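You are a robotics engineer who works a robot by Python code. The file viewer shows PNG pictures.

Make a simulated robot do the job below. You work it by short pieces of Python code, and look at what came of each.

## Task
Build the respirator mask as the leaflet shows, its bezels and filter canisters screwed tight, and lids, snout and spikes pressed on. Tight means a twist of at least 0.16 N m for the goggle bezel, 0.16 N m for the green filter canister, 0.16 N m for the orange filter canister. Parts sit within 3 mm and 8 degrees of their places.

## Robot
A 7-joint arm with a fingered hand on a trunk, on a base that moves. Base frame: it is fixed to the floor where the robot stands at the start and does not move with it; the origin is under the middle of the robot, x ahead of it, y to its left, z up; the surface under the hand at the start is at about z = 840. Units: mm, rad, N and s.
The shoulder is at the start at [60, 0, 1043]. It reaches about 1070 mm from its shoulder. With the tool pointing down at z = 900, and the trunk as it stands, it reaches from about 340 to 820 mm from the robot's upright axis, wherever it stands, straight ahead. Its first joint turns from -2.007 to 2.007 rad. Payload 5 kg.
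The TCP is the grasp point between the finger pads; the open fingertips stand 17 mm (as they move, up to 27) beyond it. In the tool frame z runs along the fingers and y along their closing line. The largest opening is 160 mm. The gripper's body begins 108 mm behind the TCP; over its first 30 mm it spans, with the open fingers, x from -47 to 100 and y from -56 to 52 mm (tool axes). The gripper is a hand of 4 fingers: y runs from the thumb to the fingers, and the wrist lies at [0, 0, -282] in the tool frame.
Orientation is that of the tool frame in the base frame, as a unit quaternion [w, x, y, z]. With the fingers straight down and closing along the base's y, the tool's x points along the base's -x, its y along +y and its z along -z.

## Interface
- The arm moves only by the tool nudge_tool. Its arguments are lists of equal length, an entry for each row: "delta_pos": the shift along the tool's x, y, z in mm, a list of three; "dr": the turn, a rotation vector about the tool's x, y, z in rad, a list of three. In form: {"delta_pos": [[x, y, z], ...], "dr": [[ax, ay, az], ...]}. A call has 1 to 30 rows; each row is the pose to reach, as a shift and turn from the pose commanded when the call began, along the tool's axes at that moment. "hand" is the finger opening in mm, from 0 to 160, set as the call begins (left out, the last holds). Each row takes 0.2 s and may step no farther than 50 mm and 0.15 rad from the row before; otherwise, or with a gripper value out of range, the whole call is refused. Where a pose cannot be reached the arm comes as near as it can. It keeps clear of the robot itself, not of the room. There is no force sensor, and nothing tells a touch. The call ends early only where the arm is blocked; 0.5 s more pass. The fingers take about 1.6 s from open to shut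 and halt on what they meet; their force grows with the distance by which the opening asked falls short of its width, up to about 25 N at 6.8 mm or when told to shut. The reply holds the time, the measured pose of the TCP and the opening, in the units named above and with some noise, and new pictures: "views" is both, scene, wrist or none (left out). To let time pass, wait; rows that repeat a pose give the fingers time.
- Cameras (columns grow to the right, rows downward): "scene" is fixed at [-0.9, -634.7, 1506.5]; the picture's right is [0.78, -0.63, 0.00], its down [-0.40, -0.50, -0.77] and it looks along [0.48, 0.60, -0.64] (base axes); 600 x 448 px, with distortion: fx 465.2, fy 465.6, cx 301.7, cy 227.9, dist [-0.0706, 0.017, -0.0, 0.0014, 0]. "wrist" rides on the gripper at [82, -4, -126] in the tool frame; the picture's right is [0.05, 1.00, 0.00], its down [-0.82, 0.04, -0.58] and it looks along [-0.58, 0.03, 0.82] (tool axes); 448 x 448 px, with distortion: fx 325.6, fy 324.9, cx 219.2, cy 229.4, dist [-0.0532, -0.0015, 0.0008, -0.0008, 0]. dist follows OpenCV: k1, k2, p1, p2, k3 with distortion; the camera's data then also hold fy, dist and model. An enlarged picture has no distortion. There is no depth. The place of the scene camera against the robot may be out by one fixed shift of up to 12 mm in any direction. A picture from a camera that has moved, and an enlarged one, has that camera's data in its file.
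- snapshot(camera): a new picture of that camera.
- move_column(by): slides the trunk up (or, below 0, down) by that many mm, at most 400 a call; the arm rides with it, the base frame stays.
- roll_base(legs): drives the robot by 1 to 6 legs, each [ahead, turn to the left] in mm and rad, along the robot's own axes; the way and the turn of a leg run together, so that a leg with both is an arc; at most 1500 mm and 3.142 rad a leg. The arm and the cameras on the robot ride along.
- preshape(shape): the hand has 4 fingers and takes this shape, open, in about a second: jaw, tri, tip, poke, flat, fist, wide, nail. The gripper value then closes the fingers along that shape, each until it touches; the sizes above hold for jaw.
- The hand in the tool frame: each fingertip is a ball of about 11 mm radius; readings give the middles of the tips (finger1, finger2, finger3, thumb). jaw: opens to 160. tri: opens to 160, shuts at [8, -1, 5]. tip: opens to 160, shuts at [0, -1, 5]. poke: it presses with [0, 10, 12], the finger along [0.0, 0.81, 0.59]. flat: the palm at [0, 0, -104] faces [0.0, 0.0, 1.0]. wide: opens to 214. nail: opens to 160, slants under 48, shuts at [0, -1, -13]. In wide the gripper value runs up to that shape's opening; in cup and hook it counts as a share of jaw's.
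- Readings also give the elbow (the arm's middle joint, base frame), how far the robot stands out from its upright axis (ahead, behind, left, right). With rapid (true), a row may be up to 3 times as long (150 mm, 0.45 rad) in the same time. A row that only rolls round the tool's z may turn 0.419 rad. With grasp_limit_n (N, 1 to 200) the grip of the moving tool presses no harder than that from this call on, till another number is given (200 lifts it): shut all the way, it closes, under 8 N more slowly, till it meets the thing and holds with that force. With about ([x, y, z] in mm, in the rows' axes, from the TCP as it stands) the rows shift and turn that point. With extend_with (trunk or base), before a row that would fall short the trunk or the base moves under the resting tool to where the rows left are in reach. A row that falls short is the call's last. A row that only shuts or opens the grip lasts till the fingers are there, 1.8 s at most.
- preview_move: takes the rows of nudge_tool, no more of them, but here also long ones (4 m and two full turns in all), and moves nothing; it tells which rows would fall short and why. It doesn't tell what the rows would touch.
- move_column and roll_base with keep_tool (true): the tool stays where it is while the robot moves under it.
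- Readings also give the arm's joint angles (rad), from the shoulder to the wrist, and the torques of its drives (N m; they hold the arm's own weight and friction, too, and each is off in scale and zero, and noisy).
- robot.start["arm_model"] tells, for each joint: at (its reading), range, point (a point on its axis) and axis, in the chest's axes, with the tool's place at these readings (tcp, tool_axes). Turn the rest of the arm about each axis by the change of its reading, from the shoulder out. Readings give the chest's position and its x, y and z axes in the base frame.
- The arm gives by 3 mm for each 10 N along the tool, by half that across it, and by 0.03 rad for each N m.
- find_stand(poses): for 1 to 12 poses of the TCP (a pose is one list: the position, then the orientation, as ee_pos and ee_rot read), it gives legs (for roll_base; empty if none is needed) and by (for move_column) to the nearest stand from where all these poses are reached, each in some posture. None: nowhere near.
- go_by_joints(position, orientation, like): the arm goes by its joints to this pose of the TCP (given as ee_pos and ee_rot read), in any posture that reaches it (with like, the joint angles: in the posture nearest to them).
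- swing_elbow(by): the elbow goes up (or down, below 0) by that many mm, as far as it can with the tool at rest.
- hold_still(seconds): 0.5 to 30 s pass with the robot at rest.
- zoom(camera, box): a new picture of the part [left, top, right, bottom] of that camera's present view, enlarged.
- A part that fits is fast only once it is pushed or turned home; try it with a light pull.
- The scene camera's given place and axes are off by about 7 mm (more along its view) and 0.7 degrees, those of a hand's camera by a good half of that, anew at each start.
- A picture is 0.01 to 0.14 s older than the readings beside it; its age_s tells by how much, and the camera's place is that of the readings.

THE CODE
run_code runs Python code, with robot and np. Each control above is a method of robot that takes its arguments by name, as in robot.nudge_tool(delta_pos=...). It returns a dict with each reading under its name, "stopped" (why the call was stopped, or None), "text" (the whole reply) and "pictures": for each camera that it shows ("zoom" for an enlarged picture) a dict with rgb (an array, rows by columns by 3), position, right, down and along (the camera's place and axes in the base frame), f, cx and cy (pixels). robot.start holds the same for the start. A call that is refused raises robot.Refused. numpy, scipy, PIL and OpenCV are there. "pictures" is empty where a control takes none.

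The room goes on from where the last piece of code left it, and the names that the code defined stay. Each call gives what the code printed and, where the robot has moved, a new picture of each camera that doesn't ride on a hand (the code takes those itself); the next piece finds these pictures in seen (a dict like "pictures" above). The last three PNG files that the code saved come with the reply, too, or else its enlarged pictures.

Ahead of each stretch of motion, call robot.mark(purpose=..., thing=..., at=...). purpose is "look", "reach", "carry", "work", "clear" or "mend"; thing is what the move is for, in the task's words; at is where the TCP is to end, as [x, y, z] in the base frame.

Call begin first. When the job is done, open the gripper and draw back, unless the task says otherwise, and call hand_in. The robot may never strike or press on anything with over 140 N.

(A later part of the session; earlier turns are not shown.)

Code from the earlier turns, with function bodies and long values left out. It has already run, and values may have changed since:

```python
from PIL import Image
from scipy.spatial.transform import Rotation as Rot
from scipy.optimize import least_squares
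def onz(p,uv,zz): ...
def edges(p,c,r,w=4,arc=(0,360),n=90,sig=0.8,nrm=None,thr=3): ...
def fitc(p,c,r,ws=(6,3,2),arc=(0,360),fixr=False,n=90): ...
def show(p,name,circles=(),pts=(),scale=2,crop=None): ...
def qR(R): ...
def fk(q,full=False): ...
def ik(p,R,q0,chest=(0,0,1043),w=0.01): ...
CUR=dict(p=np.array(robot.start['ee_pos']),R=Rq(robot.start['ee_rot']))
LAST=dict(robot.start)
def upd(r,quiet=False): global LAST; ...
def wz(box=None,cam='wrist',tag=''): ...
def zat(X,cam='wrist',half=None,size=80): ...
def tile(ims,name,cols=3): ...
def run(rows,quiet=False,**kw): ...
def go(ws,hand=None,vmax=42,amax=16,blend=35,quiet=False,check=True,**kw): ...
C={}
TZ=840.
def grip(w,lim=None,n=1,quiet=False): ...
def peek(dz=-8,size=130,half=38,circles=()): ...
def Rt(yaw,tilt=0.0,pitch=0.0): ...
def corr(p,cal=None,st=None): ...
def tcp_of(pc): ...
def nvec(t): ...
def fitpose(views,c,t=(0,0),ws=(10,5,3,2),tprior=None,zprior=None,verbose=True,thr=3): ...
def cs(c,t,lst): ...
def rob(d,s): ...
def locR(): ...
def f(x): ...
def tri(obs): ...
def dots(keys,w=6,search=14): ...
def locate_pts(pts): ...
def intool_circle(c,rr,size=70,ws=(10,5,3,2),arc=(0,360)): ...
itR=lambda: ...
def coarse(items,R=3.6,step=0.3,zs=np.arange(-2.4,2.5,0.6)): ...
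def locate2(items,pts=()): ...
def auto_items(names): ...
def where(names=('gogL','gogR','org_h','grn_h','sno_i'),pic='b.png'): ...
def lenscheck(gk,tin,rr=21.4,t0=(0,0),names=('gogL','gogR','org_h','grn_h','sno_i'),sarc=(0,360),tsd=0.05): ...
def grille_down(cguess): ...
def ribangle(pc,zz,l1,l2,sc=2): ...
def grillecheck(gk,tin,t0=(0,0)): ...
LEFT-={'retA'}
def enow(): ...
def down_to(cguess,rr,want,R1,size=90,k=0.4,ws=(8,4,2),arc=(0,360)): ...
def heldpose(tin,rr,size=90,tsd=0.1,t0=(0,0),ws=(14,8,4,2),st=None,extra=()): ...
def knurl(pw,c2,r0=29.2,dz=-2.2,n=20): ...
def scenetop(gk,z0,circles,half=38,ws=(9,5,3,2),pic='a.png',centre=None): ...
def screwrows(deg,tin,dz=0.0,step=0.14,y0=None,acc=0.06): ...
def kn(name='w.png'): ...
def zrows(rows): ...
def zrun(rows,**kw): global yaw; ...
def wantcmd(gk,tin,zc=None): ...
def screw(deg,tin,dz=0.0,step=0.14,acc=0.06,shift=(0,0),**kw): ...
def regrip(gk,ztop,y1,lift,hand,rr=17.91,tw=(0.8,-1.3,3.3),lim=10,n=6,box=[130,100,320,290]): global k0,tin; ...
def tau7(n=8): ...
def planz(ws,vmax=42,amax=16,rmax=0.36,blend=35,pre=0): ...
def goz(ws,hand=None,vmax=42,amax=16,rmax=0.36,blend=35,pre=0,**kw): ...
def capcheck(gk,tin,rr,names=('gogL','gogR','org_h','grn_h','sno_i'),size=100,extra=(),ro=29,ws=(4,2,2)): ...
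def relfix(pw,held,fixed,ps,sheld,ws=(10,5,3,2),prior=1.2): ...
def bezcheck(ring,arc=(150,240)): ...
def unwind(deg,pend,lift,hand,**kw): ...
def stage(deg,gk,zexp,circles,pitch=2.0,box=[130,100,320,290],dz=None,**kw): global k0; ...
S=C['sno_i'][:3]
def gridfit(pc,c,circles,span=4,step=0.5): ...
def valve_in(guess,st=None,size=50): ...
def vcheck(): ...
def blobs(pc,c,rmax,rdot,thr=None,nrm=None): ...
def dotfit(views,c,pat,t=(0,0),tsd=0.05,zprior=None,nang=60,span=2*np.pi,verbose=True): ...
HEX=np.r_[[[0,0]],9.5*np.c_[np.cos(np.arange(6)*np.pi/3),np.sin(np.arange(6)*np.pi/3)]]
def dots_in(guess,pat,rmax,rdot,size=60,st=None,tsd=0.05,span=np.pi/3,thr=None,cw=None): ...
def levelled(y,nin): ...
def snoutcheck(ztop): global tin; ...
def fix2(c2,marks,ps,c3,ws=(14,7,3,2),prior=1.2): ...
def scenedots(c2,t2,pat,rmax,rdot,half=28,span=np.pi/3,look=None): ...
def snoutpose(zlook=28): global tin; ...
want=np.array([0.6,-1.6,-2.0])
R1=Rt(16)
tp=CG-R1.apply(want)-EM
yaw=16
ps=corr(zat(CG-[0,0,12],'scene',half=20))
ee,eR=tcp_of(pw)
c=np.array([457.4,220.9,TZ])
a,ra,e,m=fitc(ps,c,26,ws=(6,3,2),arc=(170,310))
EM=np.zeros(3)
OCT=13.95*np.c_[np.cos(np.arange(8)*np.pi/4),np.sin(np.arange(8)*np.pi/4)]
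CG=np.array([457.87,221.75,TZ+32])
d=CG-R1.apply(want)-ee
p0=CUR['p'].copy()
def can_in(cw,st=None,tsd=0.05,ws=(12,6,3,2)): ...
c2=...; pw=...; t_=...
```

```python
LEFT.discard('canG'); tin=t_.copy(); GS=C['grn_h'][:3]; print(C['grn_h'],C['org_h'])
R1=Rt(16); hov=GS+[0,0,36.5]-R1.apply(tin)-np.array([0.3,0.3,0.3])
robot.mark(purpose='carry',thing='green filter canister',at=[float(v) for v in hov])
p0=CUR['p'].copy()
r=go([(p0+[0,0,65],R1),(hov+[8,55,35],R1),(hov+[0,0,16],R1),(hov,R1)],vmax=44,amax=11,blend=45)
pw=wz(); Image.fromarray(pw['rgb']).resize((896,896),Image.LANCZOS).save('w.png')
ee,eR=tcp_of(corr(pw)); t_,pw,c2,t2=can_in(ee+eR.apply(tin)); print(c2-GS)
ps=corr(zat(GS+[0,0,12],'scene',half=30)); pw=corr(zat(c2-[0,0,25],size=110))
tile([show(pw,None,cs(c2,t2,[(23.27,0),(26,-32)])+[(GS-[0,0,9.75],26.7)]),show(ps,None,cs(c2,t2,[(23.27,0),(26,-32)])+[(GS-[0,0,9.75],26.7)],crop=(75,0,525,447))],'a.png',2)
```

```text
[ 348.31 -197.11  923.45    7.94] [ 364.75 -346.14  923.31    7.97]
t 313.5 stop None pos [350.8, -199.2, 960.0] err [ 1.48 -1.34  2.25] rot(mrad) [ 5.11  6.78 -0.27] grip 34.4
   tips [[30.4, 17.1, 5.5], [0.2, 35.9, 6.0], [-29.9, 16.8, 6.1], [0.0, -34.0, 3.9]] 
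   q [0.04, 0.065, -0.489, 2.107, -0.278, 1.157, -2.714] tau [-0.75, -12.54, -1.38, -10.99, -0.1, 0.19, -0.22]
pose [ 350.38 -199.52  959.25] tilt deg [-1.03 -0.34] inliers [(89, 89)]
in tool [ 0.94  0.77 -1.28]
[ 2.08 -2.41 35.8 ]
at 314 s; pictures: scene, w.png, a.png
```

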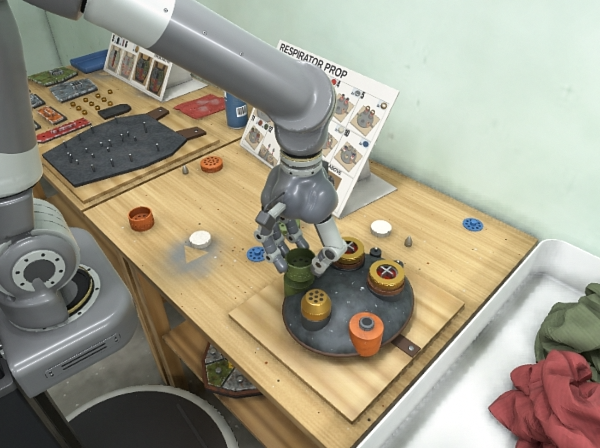

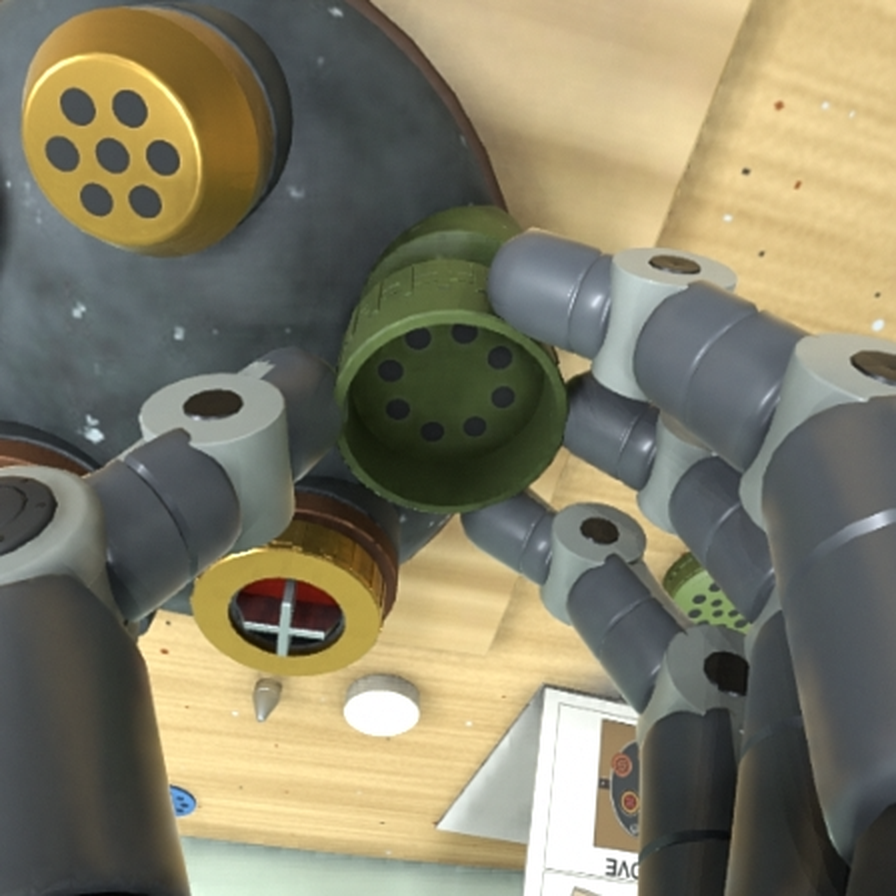

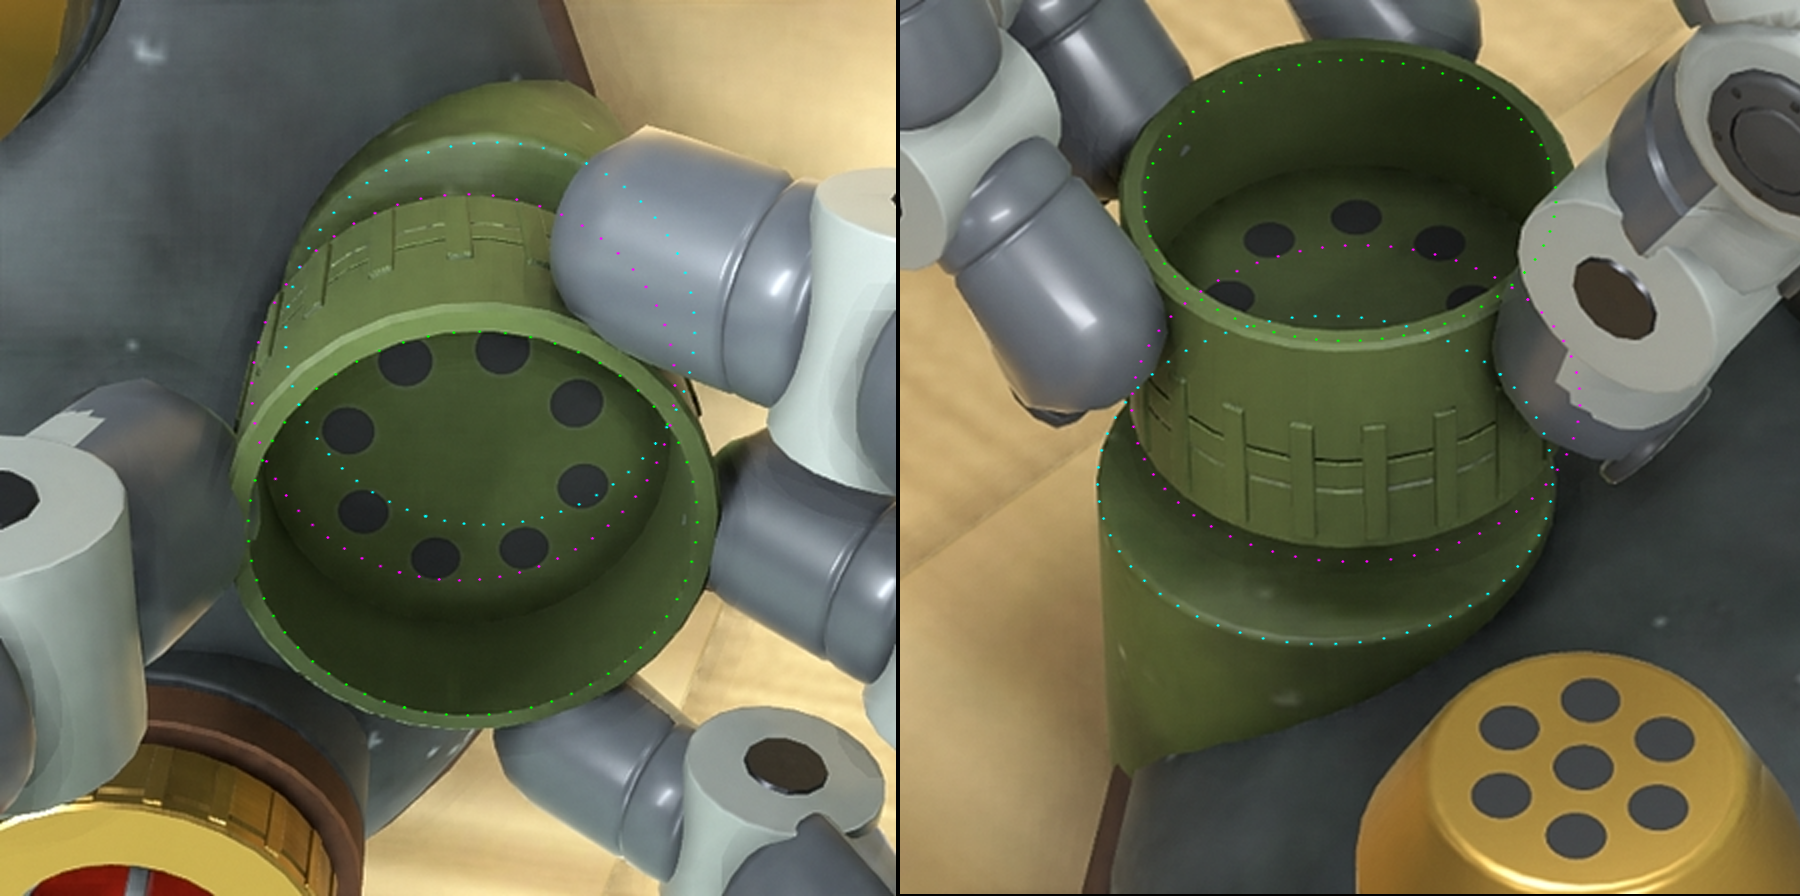

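```python
C['bezL']=np.r_[C['gogL'][:3]+[0,0,4.22],17.91]; C['bezR']=np.r_[C['gogR'][:3]+[0,0,4.28],17.91]; SNT=S+np.array([0.05,0.1,24.3])
def handfix(c2,marks,ps=None,c3=None,snout=False,prior=1.2,d0=None):
    V=[(corr(zat(C[k][:3],size=2*C[k][3]+25)),C[k][:3],C[k][3],arc) for k,arc in marks]; d=np.zeros(3); sn=None
    u=None if ps is None else (c3-ps['position'])/np.linalg.norm(c3-ps['position'])
    if snout:
        p=corr(zat(SNT,size=55)); uv,a=blobs(p,SNT,16.5,3.2); cs_,ts_,_=dotfit([(p,uv)],SNT,HEX,tsd=0.003,span=np.pi/3,verbose=False)
        us=(cs_-p['position'])/np.linalg.norm(cs_-p['position']); sn=(cs_,us); d=SNT-cs_; print('snout dots',len(uv),'alone',d)
    elif V:
        p,c,rr,arc=V[0]; d=c-gridfit(p,c,[(rr,0)],span=2.5,step=0.25)
    if d0 is not None: d=np.array(d0,float)
    for w in (7,3,2):
        E=[(p,c,rr,edges(p,c-d,rr,w,arc,max(12,int((arc[1]-arc[0])/4)))) for p,c,rr,arc in V]
        def f(d,raw=False):
            o=[np.linalg.norm(onz(p,e,(c-d)[2])[:,:2]-(c-d)[:2],axis=1)-rr for p,c,rr,e in E if len(e)]
            if raw: return o
            o=[rob(x,0.15)*0.2 for x in o]
            if u is not None: o.append(np.cross(u,c2+d-c3)*1.0)
            if sn is not None: e_=sn[0]+d-SNT; o+=[np.cross(sn[1],e_),[0.25*sn[1]@e_]]
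            return np.concatenate(o+[d/prior*0.1])
        d=least_squares(f,d).x
    print('hand shift',d,'inliers',[(int((np.abs(o)<0.25).sum()),len(o)) for o in f(d,True)],'scene miss',None if u is None else round(float(np.linalg.norm(np.cross(u,c2+d-c3))),2))
    return d
def canpose(GS,marks,snout=True,floor=True):
    global tin
    ee,eR=tcp_of(corr(wz())); t_,pw,c2,t2=can_in(ee+eR.apply(tin)); ee,eR=tcp_of(pw)
    if floor:   # the floor dots give the tilt
        cf=c2-17.4*nvec(t2); uv,a=blobs(pw,cf,17.5,3.0)
        if len(uv)>=4:
            cf,tf,_=dotfit([(pw,uv)],cf,OCT,t=t2,tsd=0.01,span=np.pi/4); ax=c2-cf; print('axis from floor',np.degrees([-ax[1]/ax[2],ax[0]/ax[2]]),'depth %.2f'%np.linalg.norm(ax))
    tin=t_; ps=corr(zat(GS+[0,0,14],'scene',half=30))
    c3=gridfit(ps,c2,[(23.27,0)],span=2.5,step=0.25); c3,_,e,m=fitc(ps,c3,23.27,ws=(4,2),fixr=True)
    d=handfix(c2,marks,ps,c3,snout); top=c2+d; bot=top-32*nvec(t2); print('top',top-GS,'bottom',bot-GS,'tcp-cmd',ee+d-CUR['p'])
    pz=corr(zat(c2-[0,0,20],size=110))
    tile([show(pz,None,cs(c2,t2,[(23.27,0),(26,-32)])+[(GS-d-[0,0,9.75],26.7)]),show(ps,None,cs(top,t2,[(23.27,0),(26,-32)])+[(GS-[0,0,9.75],26.7)],crop=(75,0,525,447))],'a.png',2)
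    return top,bot,t2,ee+d
top,bot,t2,ee=canpose(GS,[('bezL',(0,360))])
```

```text
pose [ 350.39 -199.52  959.23] tilt deg [-1.04 -0.36] inliers [(89, 89)]
in tool [ 0.93  0.77 -1.26]
dots [6] centre [ 350.32 -199.89  941.84] tilt deg [-1.16  0.57] rms 0.084
axis from floor [-1.23  0.25] depth 17.39
snout dots 7 alone [0.45 1.24 0.38]
hand shift [0.49 1.11 0.46] inliers [(89, 90)] scene miss 0.07
top [ 2.58 -1.3  36.24] bottom [ 2.78 -1.89  4.25] tcp-cmd [ 2.66 -1.04  0.67]
at 314 s; pictures: a.png
```

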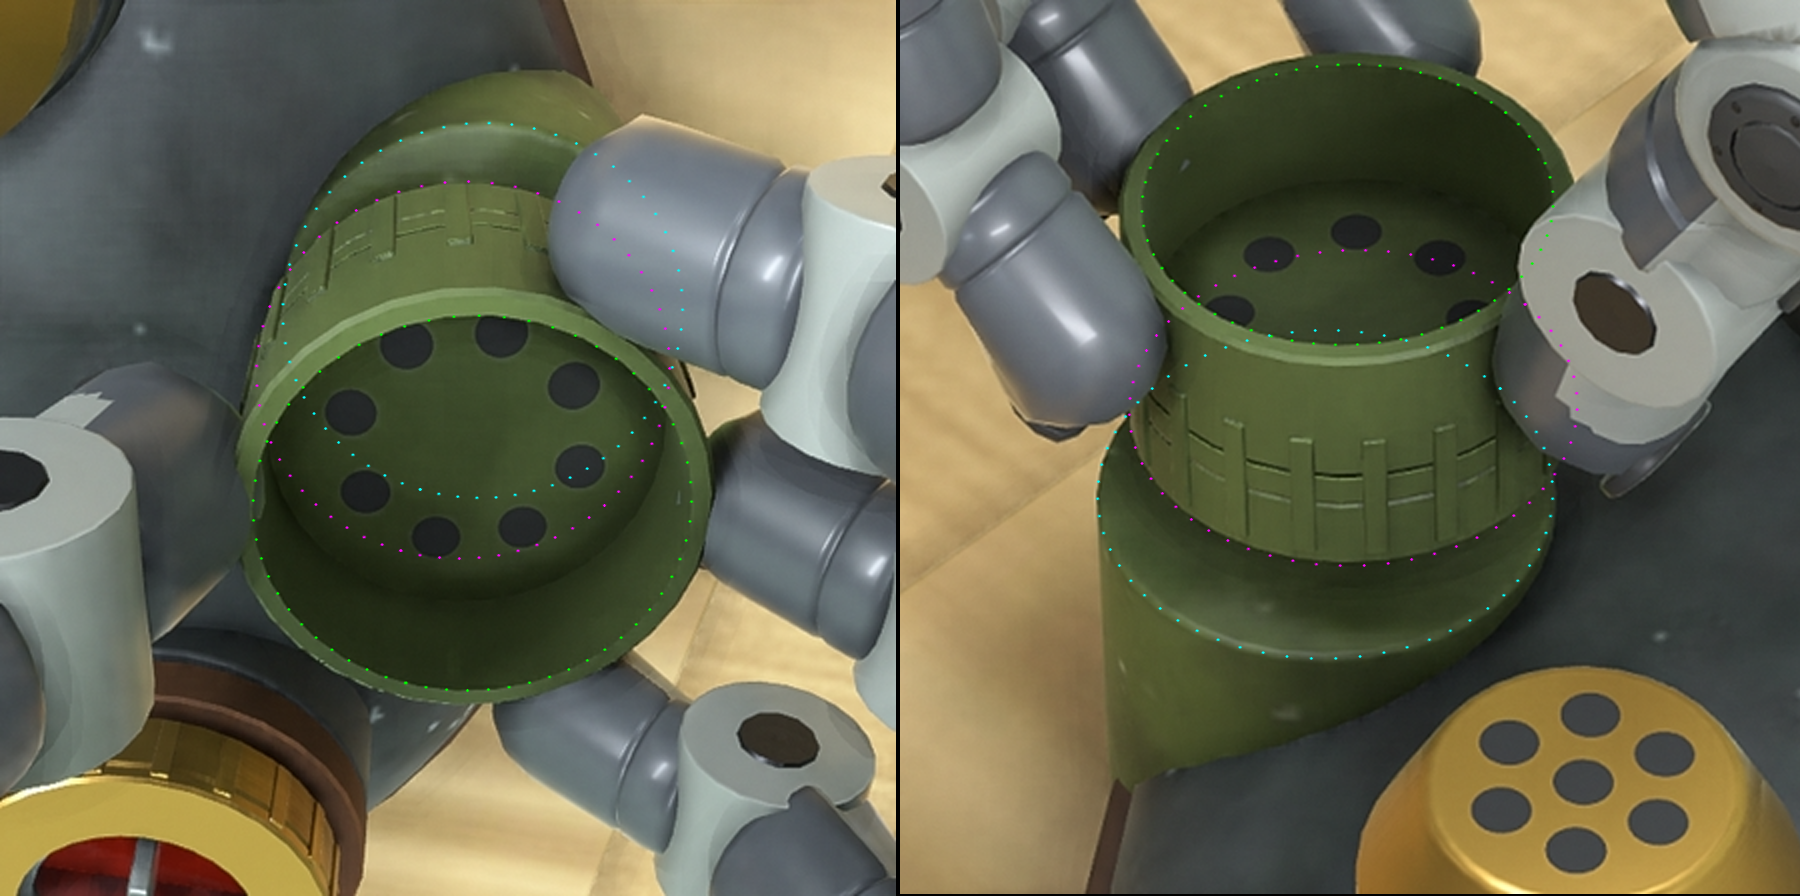

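```python
p0=CUR['p'].copy(); sh=np.array([-2.2,1.6,0])
r=run([(p0+sh*0.8+[0,0,-0.7],R1)]+[(p0+sh+[0,0,-z_],R1) for z_ in (2.2,4.4,6.4,7.3)])
top,bot,t2,ee=canpose(GS,[('bezL',(0,360))])
```

```text
t 314.8 stop None pos [348.9, -198.9, 951.1] err [ 1.78 -2.64  0.65] rot(mrad) [ 5.39  4.8  -0.27] grip 34.2
   tips [[30.4, 17.1, 5.5], [0.1, 33.8, 6.0], [-29.9, 16.8, 6.1], [0.0, -35.2, 3.7]] 
   q [0.044, 0.068, -0.489, 2.126, -0.262, 1.127, -2.712] tau [0.98, -9.72, -2.14, -8.76, -0.29, -0.02, -0.24]
pose [ 348.53 -197.88  952.3 ] tilt deg [-0.14  0.06] inliers [(86, 87)]
in tool [ 1.    0.62 -1.81]
dots [6] centre [ 348.35 -198.    934.96] tilt deg [-0.56  0.8 ] rms 0.092
axis from floor [-0.41  0.6 ] depth 17.34
snout dots 7 alone [-0.32  0.91 -0.12]
hand shift [-0.23  0.68  0.13] inliers [(88, 88)] scene miss 0.02
top [-0.   -0.09 28.98] bottom [-0.03 -0.17 -3.02] tcp-cmd [ 2.31 -1.25  0.17]
at 315 s; pictures: scene, a.png
```

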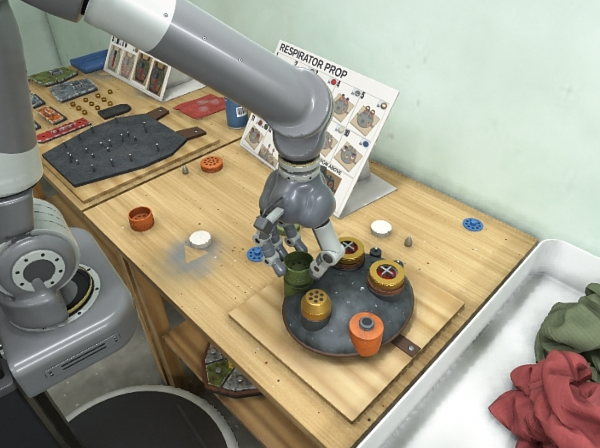

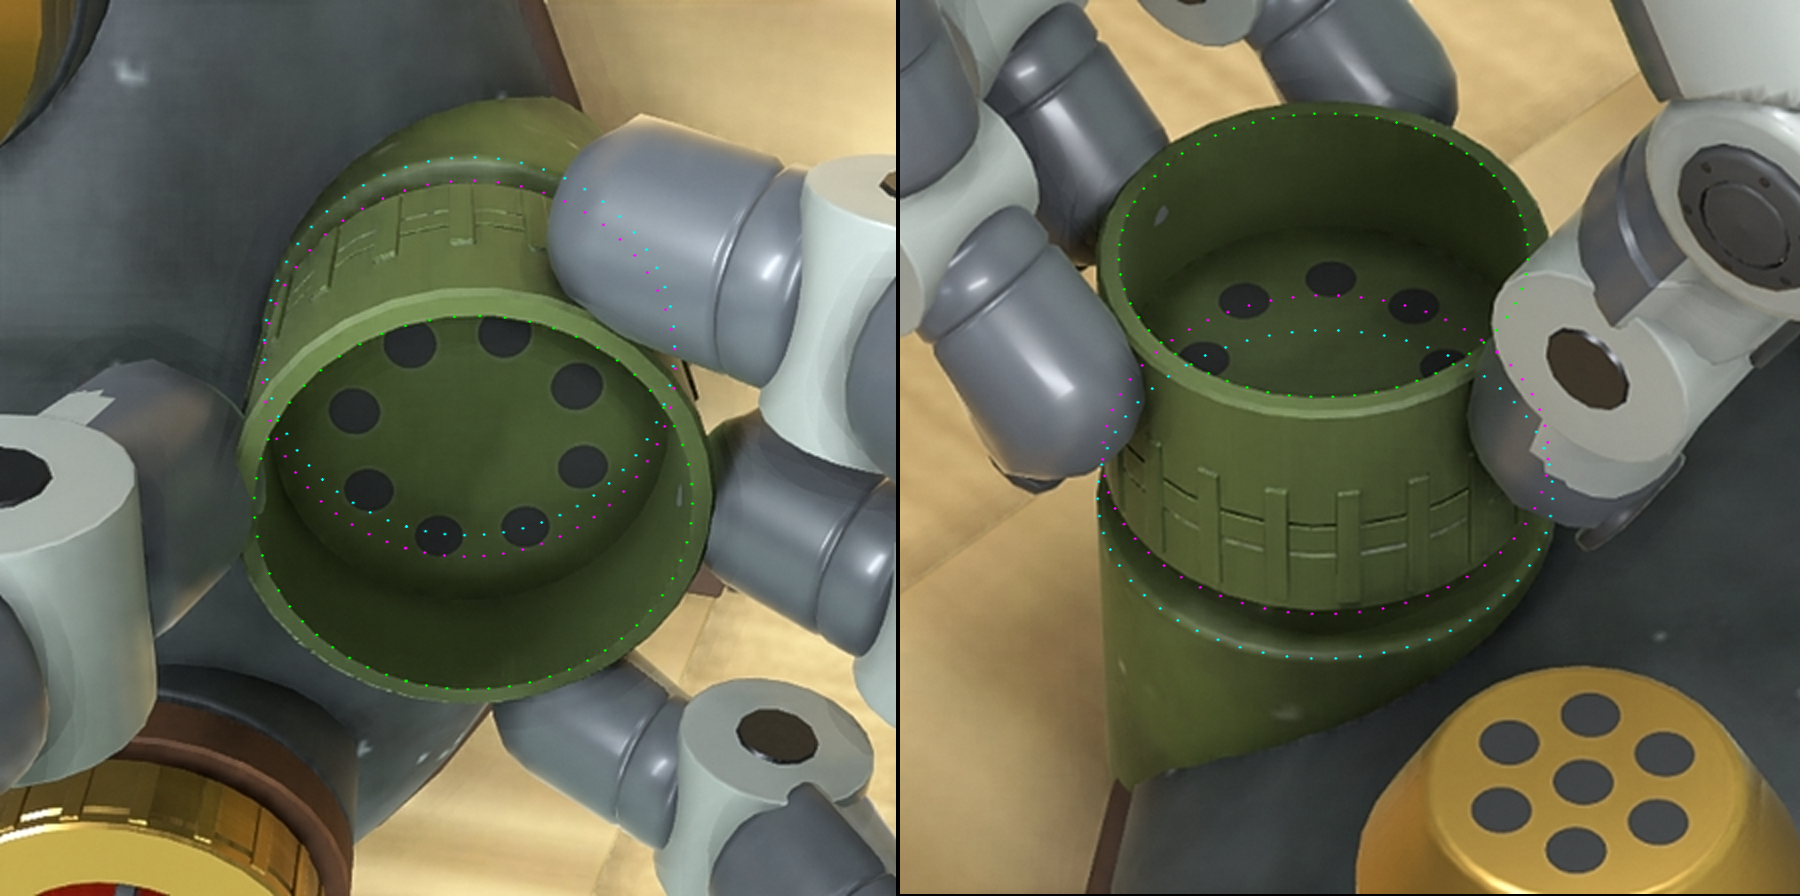

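```python
CN=[(23.27,0,(0,360))]
z0=scenetop('grn_h',29,CN,pic=None); k0=wz([130,110,320,300])
robot.mark(purpose='work',thing='green filter canister',at=[348,-197,949])
z=stage(190,'grn_h',z0-190/180,CN,dz=-2.2,box=[130,110,320,300],step=0.2,acc=0.07,rapid=True)
```

```text
top above ref 28.96 inliers 52 53
t 319.0 stop None pos [347.9, -196.8, 950.3] err [ 2.98 -1.37  2.05] rot(mrad) [0.   0.   7.39] grip 34.2
   tips [[30.4, 17.1, 5.5], [0.1, 33.8, 6.0], [-30.2, 15.2, 6.2], [-0.3, -34.0, 4.2]] 
   q [-0.218, 0.073, -0.756, 2.138, -0.239, 1.115, 0.586] tau [1.05, -9.41, -2.4, -9.46, -0.69, 0.54, -0.12]
top above ref 27.81 inliers 31 45
expected 27.91 yaw -174.00000000000006 tau7 -0.12
at 319 s; pictures: scene, w.png
```

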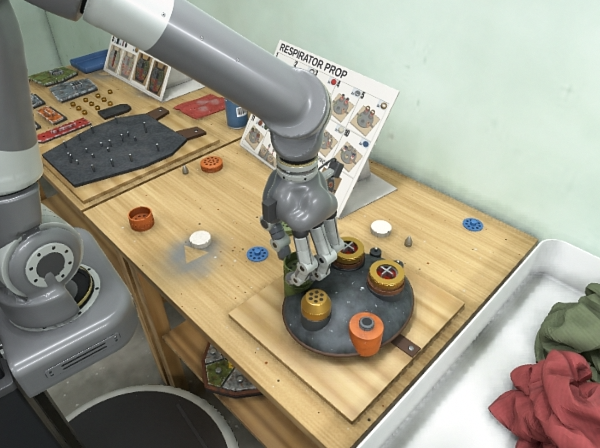

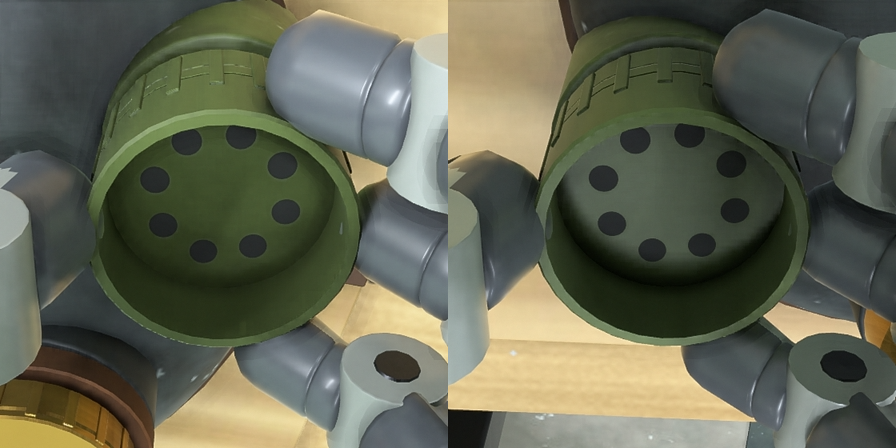

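```python
z=stage(180,'grn_h',z0-370/180,CN,dz=-0.3,box=[130,110,320,300],step=0.2,acc=0.07,rapid=True)
```

```text
t 323.3 stop None pos [348.9, -198.4, 949.6] err [ 1.85 -1.95  1.65] rot(mrad) [ 0.1  -2.    1.29] grip 34.5
   tips [[30.3, 15.3, 5.8], [0.1, 33.8, 6.0], [-30.2, 15.2, 6.2], [-0.3, -34.0, 4.2]] 
   q [-0.803, 0.651, -1.653, 2.136, 0.323, 1.391, 3.016] tau [0.32, -10.44, -9.04, -8.32, 0.12, 0.37, -0.16]
top above ref 26.83 inliers 53 55
expected 26.91 yaw -354.0000000000001 tau7 -0.16
at 323 s; pictures: scene, w.png
```

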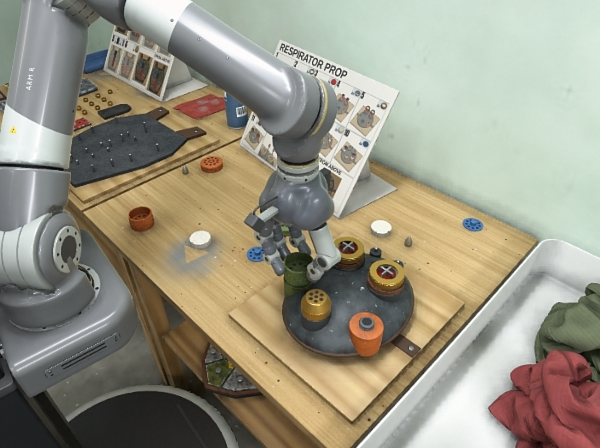

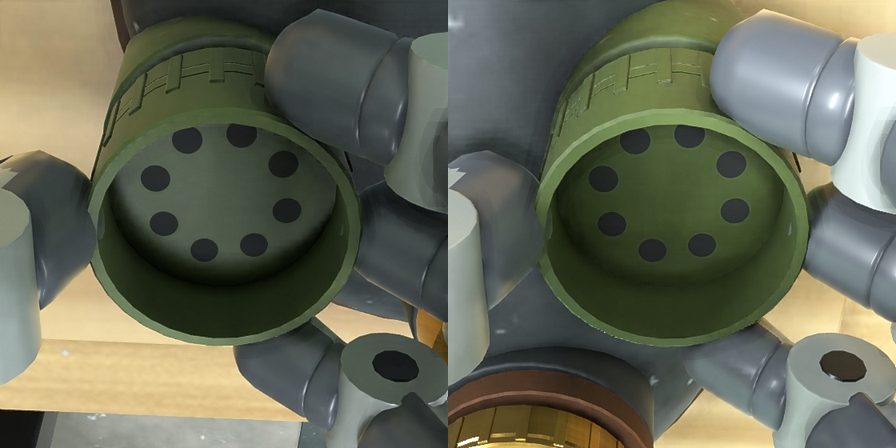

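```python
EM=np.array([2.0,-1.4,0.3]); BX=[130,110,320,300]
def regrip(gk,ztop,y1,lift,hand,rr=17.91,tw=(0.8,-1.3,3.3),lim=10,n=6,box=[130,100,320,290]):
    global tin,k0
    G=C[gk][:3]; pend=G+[0,0,ztop]-Rt(y1).apply(tw)-EM
    unwind(y1-yaw,pend,lift,hand)
    grip(0,lim,n=n)
    if rr==17.91: t_,pw,c2=intool_circle(G+[0,0,ztop],rr)
    else: t_,pw,c2,t2=can_in(G+[0,0,ztop],tsd=0.003)
    tin=t_.copy(); k0=wz(box); print('centre mismatch',wantcmd(gk,tin)[:2])
regrip('grn_h',26.83,16,6,57,rr=23.27,tw=(0.9,-0.5,-1.0),n=6,box=BX)
z=stage(370,'grn_h',26.83-370/180,CN,step=0.25,acc=0.09,rapid=True,box=BX)
```

```text
t 328.8 stop None pos [348.2, -198.3, 948.5] err [ 1.17 -3.32 -0.48] rot(mrad) [5.94 0.84 3.69] grip 57.6
   tips [[29.7, 39.1, 6.6], [0.5, 40.2, 5.8], [-29.4, 39.1, 5.8], [0.7, -41.1, 3.6]] 
   q [-0.206, 0.08, -0.747, 2.133, -0.232, 1.117, -2.738] tau [0.04, -10.82, -2.26, -11.06, 0.04, 0.27, -0.16]
t 330.9 stop None pos [347.8, -196.7, 949.5] err [ 0.77 -1.72  0.52] rot(mrad) [ 4.24 -1.42 -0.27] grip 34.6
   tips [[30.1, 15.8, 7.1], [-0.8, 36.6, 5.5], [-30.0, 13.8, 8.2], [-0.2, -37.8, 5.1]] 
   q [-0.208, 0.079, -0.747, 2.135, -0.232, 1.119, -2.733] tau [0.49, -9.96, -2.38, -10.6, -0.46, -0.33, -0.16]
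pose [ 347.63 -197.79  950.89] tilt deg [ 0.06 -0.06] inliers [(89, 89)]
in tool [ 0.87 -1.19 -2.38]
centre mismatch [-0.22  0.66]
t 336.9 stop None pos [349.2, -196.5, 947.3] err [ 1.93 -1.41  0.38] rot(mrad) [ 3.89  2.21 -2.71] grip 32.4
   tips [[29.9, 13.9, 6.0], [0.0, 32.9, 5.6], [-30.1, 12.6, 7.2], [0.4, -36.3, 4.1]] 
   q [-0.744, 0.949, -1.763, 2.136, 0.44, 1.67, 2.709] tau [1.13, -12.99, -11.69, -6.13, -0.54, -0.09, -0.22]
top above ref 24.77 inliers 53 53
expected 24.77 yaw -354.0 tau7 -0.22
at 337 s; pictures: scene, w.png
```

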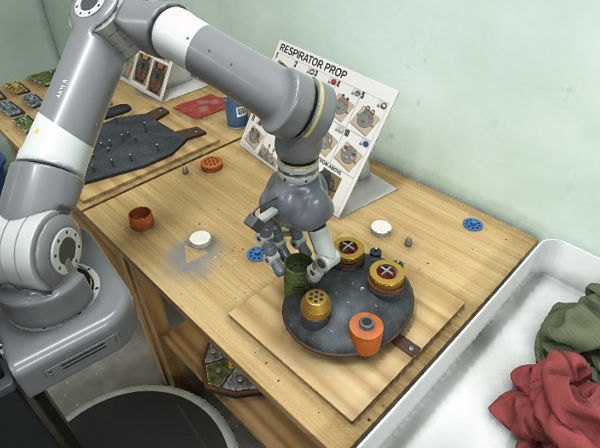

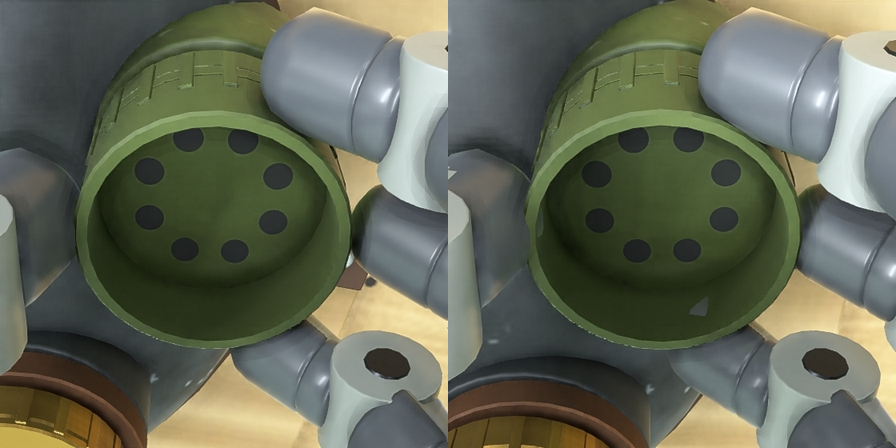

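```python
regrip('grn_h',24.77,16,6,57,rr=23.27,tw=(0.9,-0.5,-1.0),n=6,box=BX)
z=stage(365,'grn_h',22.85,CN,step=0.25,acc=0.07,rapid=True,box=BX)
```

```text
t 342.5 stop None pos [349.1, -196.9, 947.3] err [ 2.07 -1.92  0.38] rot(mrad) [1.98 0.28 3.69] grip 57.9
   tips [[29.4, 38.7, 6.2], [0.1, 39.0, 5.6], [-30.2, 39.6, 6.4], [0.1, -42.5, 3.7]] 
   q [-0.216, 0.084, -0.754, 2.138, -0.227, 1.11, -2.733] tau [-0.03, -10.85, -2.57, -10.26, 0.05, 0.29, -0.13]
t 344.6 stop None pos [349.0, -196.5, 947.5] err [ 1.97 -1.52  0.58] rot(mrad) [3.96 0.56 1.71] grip 35.4
   tips [[29.8, 17.2, 7.2], [-0.3, 34.9, 7.4], [-30.3, 13.9, 8.1], [0.6, -38.8, 4.7]] 
   q [-0.216, 0.084, -0.754, 2.138, -0.227, 1.11, -2.731] tau [0.45, -9.97, -1.86, -10.66, 0.0, -0.01, -0.18]
pose [ 347.81 -198.37  948.96] tilt deg [-0.03 -0.02] inliers [(88, 88)]
in tool [ 1.67 -1.98 -1.74]
centre mismatch [0.33 1.64]
t 350.9 stop None pos [347.2, -198.0, 944.7] err [-0.03 -2.92 -0.19] rot(mrad) [ 2.18 -1.8  16.3 ] grip 32.4
   tips [[30.0, 10.7, 4.4], [-0.4, 32.3, 6.4], [-30.5, 16.5, 8.3], [0.5, -35.7, 4.0]] 
   q [-0.702, 1.107, -1.827, 2.142, 0.464, 1.843, 2.435] tau [-0.85, -14.87, -13.21, -7.03, 1.3, 0.79, 0.33]
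top above ref 22.96 inliers 49 51
expected 22.85 yaw -349.0 tau7 0.33
at 351 s; pictures: scene, w.png
```

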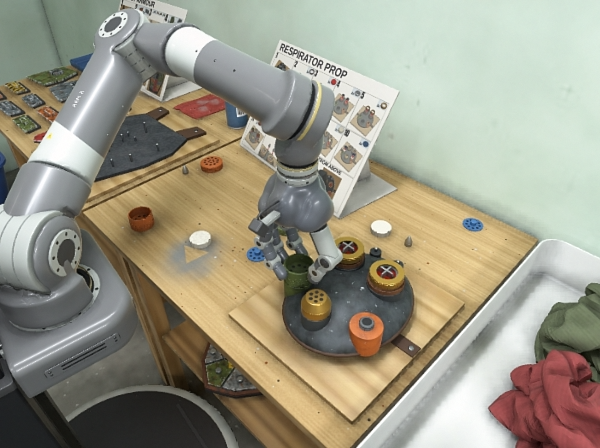

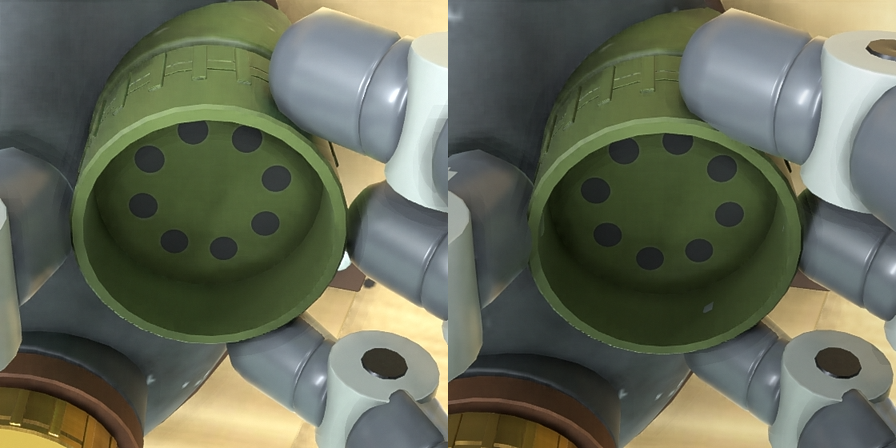

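```python
robot.mark(purpose='clear',thing='green filter canister',at=[347,-190,990])
p0=CUR['p'].copy(); r=run([(p0,CUR['R']),(p0+[0,0,3],CUR['R'])],hand=60)
CO=np.array([221.3,206.0,TZ+32]); want=np.array([0.9,-0.8,-1.5]); R1=Rt(5); tp=CO-R1.apply(want)-np.array([1,0,0.5])
robot.mark(purpose='reach',thing='orange filter canister',at=[float(v) for v in tp])
r=goz([(p0+[0,0,52],yaw+8),([310,20,985],-150),(tp+[8,-20,80],-5),(tp+[0,0,36],5)],hand=72,blend=35,vmax=46)
t_,pw,c2,t2=can_in(CO,tsd=0.003); show(pw,'a.png',cs(c2,t2,[(23.27,0)]))
print(scenetop('grn_h',22.96,CN,pic='b.png'))
```

```text
t 352.5 stop None pos [350.2, -197.9, 946.6] err [ 2.97 -2.82 -1.29] rot(mrad) [ 4.17 -1.61  2.37] grip 60.8
   tips [[30.8, 40.9, 5.8], [0.2, 40.8, 6.0], [-29.3, 40.2, 5.6], [-0.5, -44.0, 4.1]] 
   q [-0.7, 1.107, -1.833, 2.135, 0.457, 1.854, 2.445] tau [-0.15, -14.82, -13.24, -7.01, -0.07, 0.31, -0.22]
Traceback (most recent call last):
  File "code172", line 5, in <module>
    r=goz([(p0+[0,0,52],yaw+8),([310,20,985],-150),(tp+[8,-20,80],-5),(tp+[0,0,36],5)],hand=72,blend=35,vmax=46)
  File "code124", line 27, in goz
    return zrun(rows,**kw)
  File "code115", line 8, in zrun
    if 'every row is in reach' not in tx: raise Exception(tx)
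                                          ^^^^^^^^^^^^^^^^^^^
Exception: would fall short: row 18, 21, 22, 23 (row 18: the arm would meet the robot's body; short by 11.0 mm and 0.157 rad; another posture of the arm reaches the last pose; with extend_with the robot looks for a place from which the rows are in reach)
fingertips at the last pose, as now bent (base frame): [[188.0, 243.0, 900.0], [218.0, 246.0, 900.0], [248.0, 248.0, 900.0], [226.0, 161.0, 902.0]]
at 352 s; pictures: scene
```

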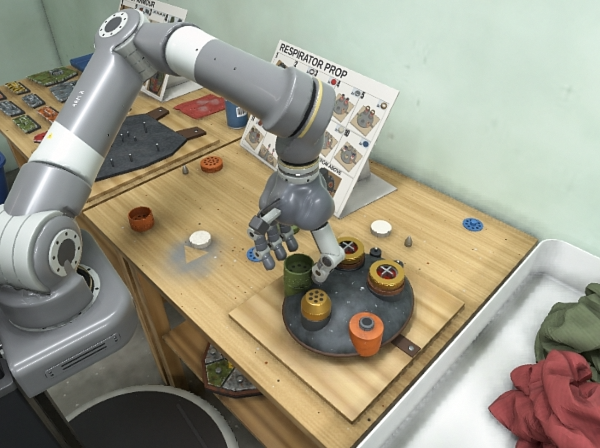

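```python
def tryz(ws,**kw):
    rows=planz(ws,**kw); dp,dr=zrows(rows)
    if len(rows)>30: return 'too long %d'%len(rows)
    return len(rows),robot.preview_move(delta_pos=dp,dr=dr)['text'][:260]
p0=CUR['p'].copy()
for ws in ([(p0+[0,0,49],yaw+8),([350,-60,990],-40),(tp+[25,-10,80],5),(tp+[0,0,36],5)],
           [(p0+[0,0,49],yaw+8),([380,-100,990],5),([330,170,960],5),(tp+[0,0,50],5),(tp+[0,0,36],5)],
           [(p0+[0,0,49],yaw+8),([380,0,990],-60),([300,200,950],30),(tp+[0,0,36],40)],
           [(p0+[0,0,49],yaw+8),([380,0,990],-60),([300,200,950],60),(tp+[0,0,36],70)]):
    print(tryz(ws,vmax=46))
print(robot.find_stand(poses=[[float(v) for v in np.r_[tp,qR(Rt(5))]]])['text'])
```

```text
(26, "would fall short: row 22, 24, 25, 26 (row 22: the arm would meet the robot's body; short by 28.0 mm and 0.087 rad; another posture of the arm reaches the last pose; with extend_with the robot looks for a place from which the rows are in reach)\nfingertips at th")
(29, "would fall short: row 26, 27, 28, 29 (row 26: the arm would meet the robot's body; short by 46.0 mm and 0.0 rad; another posture of the arm reaches the last pose; with extend_with the robot looks for a place from which the rows are in reach)\nfingertips at the ")
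(26, "would fall short: row 22, 23, 24, 25, 26 (row 22: the arm would meet the robot's body; short by 30.0 mm and 0.227 rad; another posture of the arm reaches the last pose; with extend_with the robot looks for a place from which the rows are in reach)\nfingertips a")
Traceback (most recent call last):
  File "code173", line 10, in <module>
    print(tryz(ws,vmax=46))
          ~~~~^^^^^^^^^^^^
  File "code173", line 4, in tryz
    return len(rows),robot.preview_move(delta_pos=dp,dr=dr)['text'][:260]
                     ~~~~~~~~~~~~~~~~~~^^^^^^^^^^^^^^^^^^^^
Refused: -7.166740967345846 is not a number from -6.98132 to 6.98132
at 352 s; pictures: scene
```

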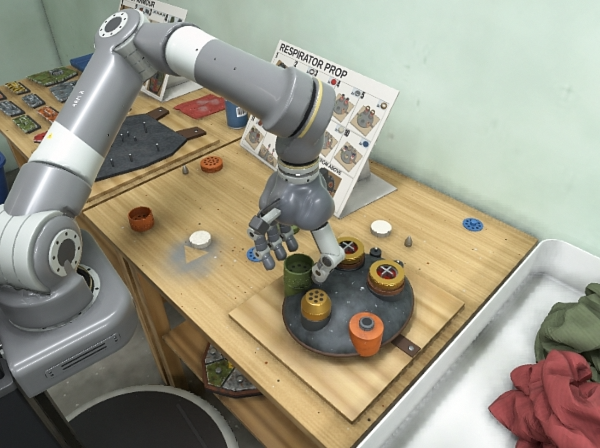

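```python
for y_ in (-30,-60,-100,-140,-180,-230,-270):
    print(y_,tryz([(p0+[0,0,49],yaw+8),([350,0,990],y_-30),([270,200,950],y_),(tp+[0,0,45],y_),(tp,y_)],vmax=48))
print(robot.find_stand(poses=[[float(v) for v in np.r_[tp,qR(Rt(5))]]])['text'])
print(LAST['elbow'],LAST['stands out'])
```

```text
-30 (25, "would fall short: row 21, 24 (row 21: the arm would meet the robot's body; short by 44.0 mm and 0.105 rad; another posture of the arm reaches the last pose; with extend_with the robot looks for a place from which the rows are in reach)\nfingertips at the last p")
-60 (23, "would fall short: row 19 (row 19: the arm would meet the robot's body; short by 35.0 mm and 0.087 rad; another posture of the arm reaches the last pose; with extend_with the robot looks for a place from which the rows are in reach)\nfingertips at the last pose,")
-100 (22, "would fall short: row 17, 21 (row 17: the arm would meet the robot's body; short by 7.0 mm and 0.017 rad; another posture of the arm reaches the last pose; with extend_with the robot looks for a place from which the rows are in reach)\nfingertips at the last po")
-140 (20, "would fall short: row 16, 20 (row 16: the arm would meet the robot's body; short by 43.0 mm and 0.105 rad; another posture of the arm reaches the last pose; with extend_with the robot looks for a place from which the rows are in reach)\nfingertips at the last p")
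-180 (18, "would fall short: row 15 (row 15: the arm would meet the robot's body; short by 41.0 mm and 0.052 rad; another posture of the arm reaches the last pose; with extend_with the robot looks for a place from which the rows are in reach)\nfingertips at the last pose,")
-230 (16, "would fall short: row 14, 16 (row 14: the arm would meet the robot's body; short by 39.0 mm and 0.0 rad; another posture of the arm reaches the last pose; with extend_with the robot looks for a place from which the rows are in reach)\nfingertips at the last pos")
-270 (15, "would fall short: row 13 (row 13: the arm would meet the robot's body; short by 13.0 mm and 0.0 rad; another posture of the arm reaches the last pose; with extend_with the robot looks for a place from which the rows are in reach)\nfingertips at the last pose, a")
legs: []
by: 0.0
[283.8, 188.7, 1228.1] [479.0, 302.0, 345.0, 345.0]
at 352 s; pictures: scene
```

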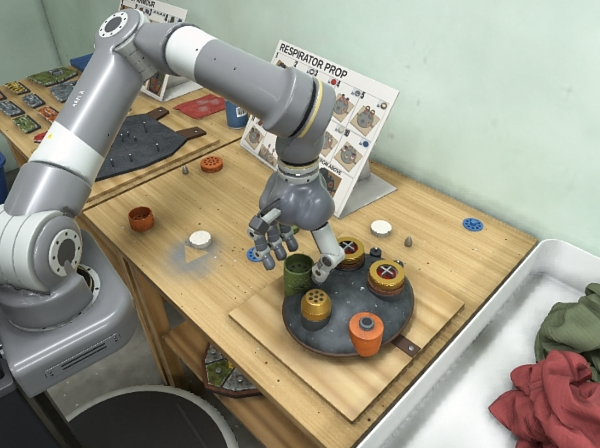

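```python
r=goz([(p0+[0,0,49],yaw+8),([345,40,985],-10)],hand=72,blend=25,vmax=46); print(r['elbow'])
print(tryz([([250,190,960],5),(tp+[0,0,45],5),(tp,5)]))
```

```text
t 357.0 stop None pos [346.7, 37.2, 983.2] err [ 1.7 -2.8 -1.8] rot(mrad) [-1.99  0.17  2.27] grip 71.2
   tips [[29.9, 46.1, 6.1], [0.3, 46.1, 6.0], [-29.8, 46.0, 6.0], [0.7, -47.8, 4.4]] 
   q [-1.754, 0.515, -1.93, 2.224, 0.133, 1.381, -2.236] tau [-0.01, -4.72, -7.39, -10.28, 0.21, 0.1, -0.16]
[1.3, 180.3, 1388.8]
(9, "would fall short: row 5, 6, 7, 8, 9 (row 5: the arm would meet the robot's body; short by 18.0 mm and 0.035 rad; another posture of the arm reaches the last pose; with extend_with the robot looks for a place from which the rows are in reach)\nfingertips at the ")
at 357 s; pictures: scene
```

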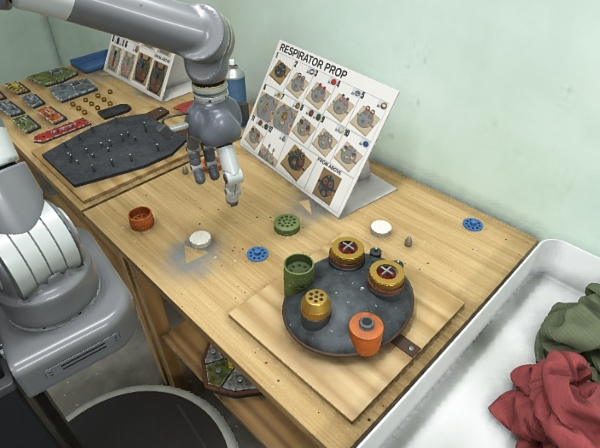

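```python
ch=np.array(LAST['chest position']); qn=np.array(LAST['joint angles']); print(fk(qn)[0]+ch)
hv=tp+[0,0,80]
for q0 in ([-0.7,0,0,2.4,0,1,-1.5],[-1.2,0.1,-0.6,2.4,0,1,-1.5],[-1.6,0.15,-1.0,2.4,0,1,-1.5]):
    q,e=ik(hv,Rt(5),np.array(q0),chest=ch); q2,e2=ik(tp,Rt(5),q,chest=ch); print(q,e,'low',q2,e2)
    for u in np.linspace(0,1,6):
        a,b,P_,_=fk(qn+(q-qn)*u,True); print('   ',a+ch,'tilt %.2f'%np.arccos(-b[2,2]),'elbow',P_[3]+ch)
```

```text
[345.43  38.35 983.44]
[-0.74 -0.19  0.    2.39 -0.3   1.1  -1.22] 2.3975088835401627e-05 low [-0.74 -0.03  0.    2.49 -0.21  0.79 -1.13] 2.7322798876793453e-05
code177:6: RuntimeWarning: invalid value encountered in arccos
  a,b,P_,_=fk(qn+(q-qn)*u,True); print('   ',a+ch,'tilt %.2f'%np.arccos(-b[2,2]),'elbow',P_[3]+ch)
    [345.43  38.35 983.44] tilt nan elbow [  -1.41  182.75 1387.51]
    [308.84  66.   920.85] tilt 0.20 elbow [  37.07  141.99 1403.77]
    [273.53 104.03 894.52] tilt 0.30 elbow [  53.19   94.57 1416.81]
    [247.41 143.92 897.35] tilt 0.29 elbow [  46.11   47.   1426.71]
    [231.1  179.09 919.39] tilt 0.19 elbow [  16.96    5.8  1432.27]
    [221.13 206.88 950.21] tilt nan elbow [ -30.89  -22.76 1431.4 ]
[-1.4  -0.24 -0.6   2.39 -0.46  1.12 -1.05] 6.007170960179137e-05 low [-1.34 -0.04 -0.6   2.49 -0.24  0.79 -1.09] 3.771727138237294e-05
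    [345.43  38.35 983.44] tilt nan elbow [  -1.41  182.75 1387.51]
    [309.84  66.26 935.45] tilt 0.17 elbow [  18.65  138.77 1406.7 ]
    [276.8   99.1  911.54] tilt 0.25 elbow [  29.8    91.28 1420.54]
    [250.96 134.27 907.75] tilt 0.25 elbow [  31.58   41.39 1429.01]
    [233.19 170.56 921.13] tilt 0.16 elbow [  23.85   -9.77 1431.71]
    [221.13 206.88 950.21] tilt nan elbow [   6.76  -60.85 1427.89]
[-1.72 -0.31 -0.86  2.39 -0.6   1.15 -0.92] 0.002573237688932788 low [-1.61 -0.05 -0.86  2.49 -0.26  0.8  -1.07] 6.124151471368055e-05
    [345.43  38.35 983.44] tilt nan elbow [  -1.41  182.75 1387.51]
    [307.95  66.82 942.26] tilt 0.16 elbow [  10.81  132.42 1409.49]
    [274.92  97.61 920.84] tilt 0.24 elbow [  21.07   79.37 1423.92]
    [249.92 130.54 915.61] tilt 0.24 elbow [  29.21   24.31 1430.67]
    [232.97 166.87 925.06] tilt 0.16 elbow [  35.14  -32.04 1429.47]
    [221.13 206.88 950.21] tilt nan elbow [  38.88  -88.85 1419.98]
at 357 s; pictures: none, as the robot has not moved
```

```python
hv=tp+[4,-4,105]; q,e=ik(hv,Rt(5),np.array([-1.0,0.0,-0.35,2.4,0,1,-1.5]),chest=ch); print(q,e)
print([ (fk(qn+(q-qn)*u)[0]+ch).round(0) for u in np.linspace(0,1,7)])
r=robot.go_by_joints(position=[float(v) for v in hv],orientation=[float(v) for v in qR(Rt(5))],like=[float(v) for v in q])
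CUR['p']=hv.copy(); CUR['R']=Rt(5); yaw=5; upd(r); print(r['elbow'])
print(tryz([(tp+[0,0,36],5),(tp,5)]))
```

```text
[-1.12 -0.24 -0.35  2.35 -0.43  1.2  -1.16] 4.0445436253683063e-05
[array([345.,  38., 983.]), array([316.,  62., 939.]), array([286.,  91., 916.]), array([262., 122., 911.]), array([245., 152., 921.]), array([233., 179., 943.]), array([225., 203., 975.])]
t 361.0 stop None pos [224.6, 201.4, 975.9] err [-0.53 -1.48  0.69] rot(mrad) [-5.91 -2.26 -1.23] grip 71.2
   tips [[29.9, 46.1, 6.1], [0.3, 46.1, 6.0], [-29.8, 46.0, 6.0], [0.7, -47.8, 4.4]] 
   q [-1.147, -0.244, -0.37, 2.353, -0.44, 1.203, -1.145] tau [-0.37, -5.97, 0.04, -10.69, 0.23, 0.07, -0.24]
[-15.7, -57.6, 1427.3]
(5, 'every row is in reach\nfingertips at the last pose, as now bent (base frame): [[187.0, 250.0, 864.0], [217.0, 253.0, 864.0], [247.0, 255.0, 864.0], [225.0, 159.0, 866.0]]')
at 361 s; pictures: scene
```

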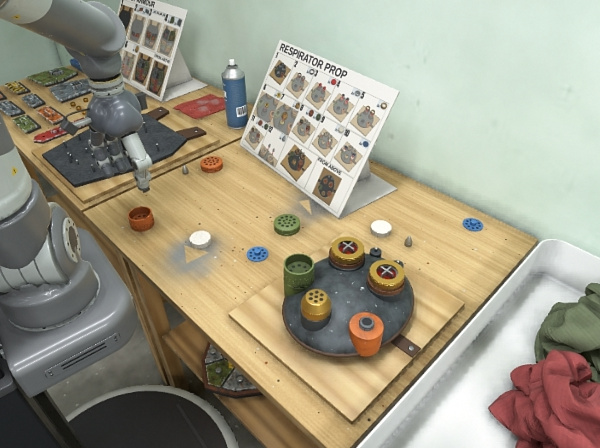

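```python
EM=np.array([0.1,-1.2,0.0])
t_,pw,c2,t2=can_in(CO,tsd=0.003); a,ra,e,m=fitc(pw,np.r_[c2[:2],TZ+32],23.27,ws=(8,4,2),fixr=True); print(a)
CO=a; R1=Rt(5); tp=CO-R1.apply(want)-EM
r=go([(tp+[0,0,45],R1),(tp,R1)],vmax=26,amax=8,blend=20)
t_,pw,c2,t2=can_in(CO,tsd=0.003)
if abs(t_[2]-want[2])<2.2 and np.linalg.norm((t_-want)[:2])<2.8:
    r=grip(0,10,n=8)
    t_,pw,c2,t2=can_in(c2)
peek(0,140)
```

```text
pose [220.36 205.52 871.5 ] tilt deg [ 0.   -0.02] inliers [(90, 90)]
in tool [  5.32   4.75 102.21]
[220.14 205.47 872.21]
t 362.8 stop None pos [223.2, 207.2, 869.3] err [ 2.34 -0.35 -1.41] rot(mrad) [-4.08  1.82  0.76] grip 71.2
   tips [[29.9, 46.1, 6.1], [0.3, 46.1, 6.0], [-29.8, 46.0, 6.0], [0.7, -47.8, 4.4]] 
   q [-1.134, -0.024, -0.386, 2.485, -0.227, 0.794, -1.101] tau [0.24, -8.88, -0.66, -8.67, 0.21, 0.09, -0.21]
pose [220.04 206.17 871.98] tilt deg [-0.01 -0.03] inliers [(89, 90)]
in tool [ 2.79 -1.61 -3.67]
t 365.7 stop None pos [223.1, 207.2, 869.5] err [ 2.24 -0.35 -1.21] rot(mrad) [-4.   -0.17  0.76] grip 35.0
   tips [[30.6, 18.9, 5.8], [0.3, 34.8, 6.5], [-30.4, 11.0, 6.2], [-0.2, -37.4, 3.4]] 
   q [-1.134, -0.026, -0.386, 2.485, -0.227, 0.794, -1.1] tau [-0.28, -8.33, -0.76, -8.58, 0.16, 0.04, -0.21]
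pose [219.8  206.9  872.06] tilt deg [ 0.14 -0.74] inliers [(86, 86)]
in tool [ 2.95 -0.79 -3.48]
at 366 s; pictures: scene, a.png
```

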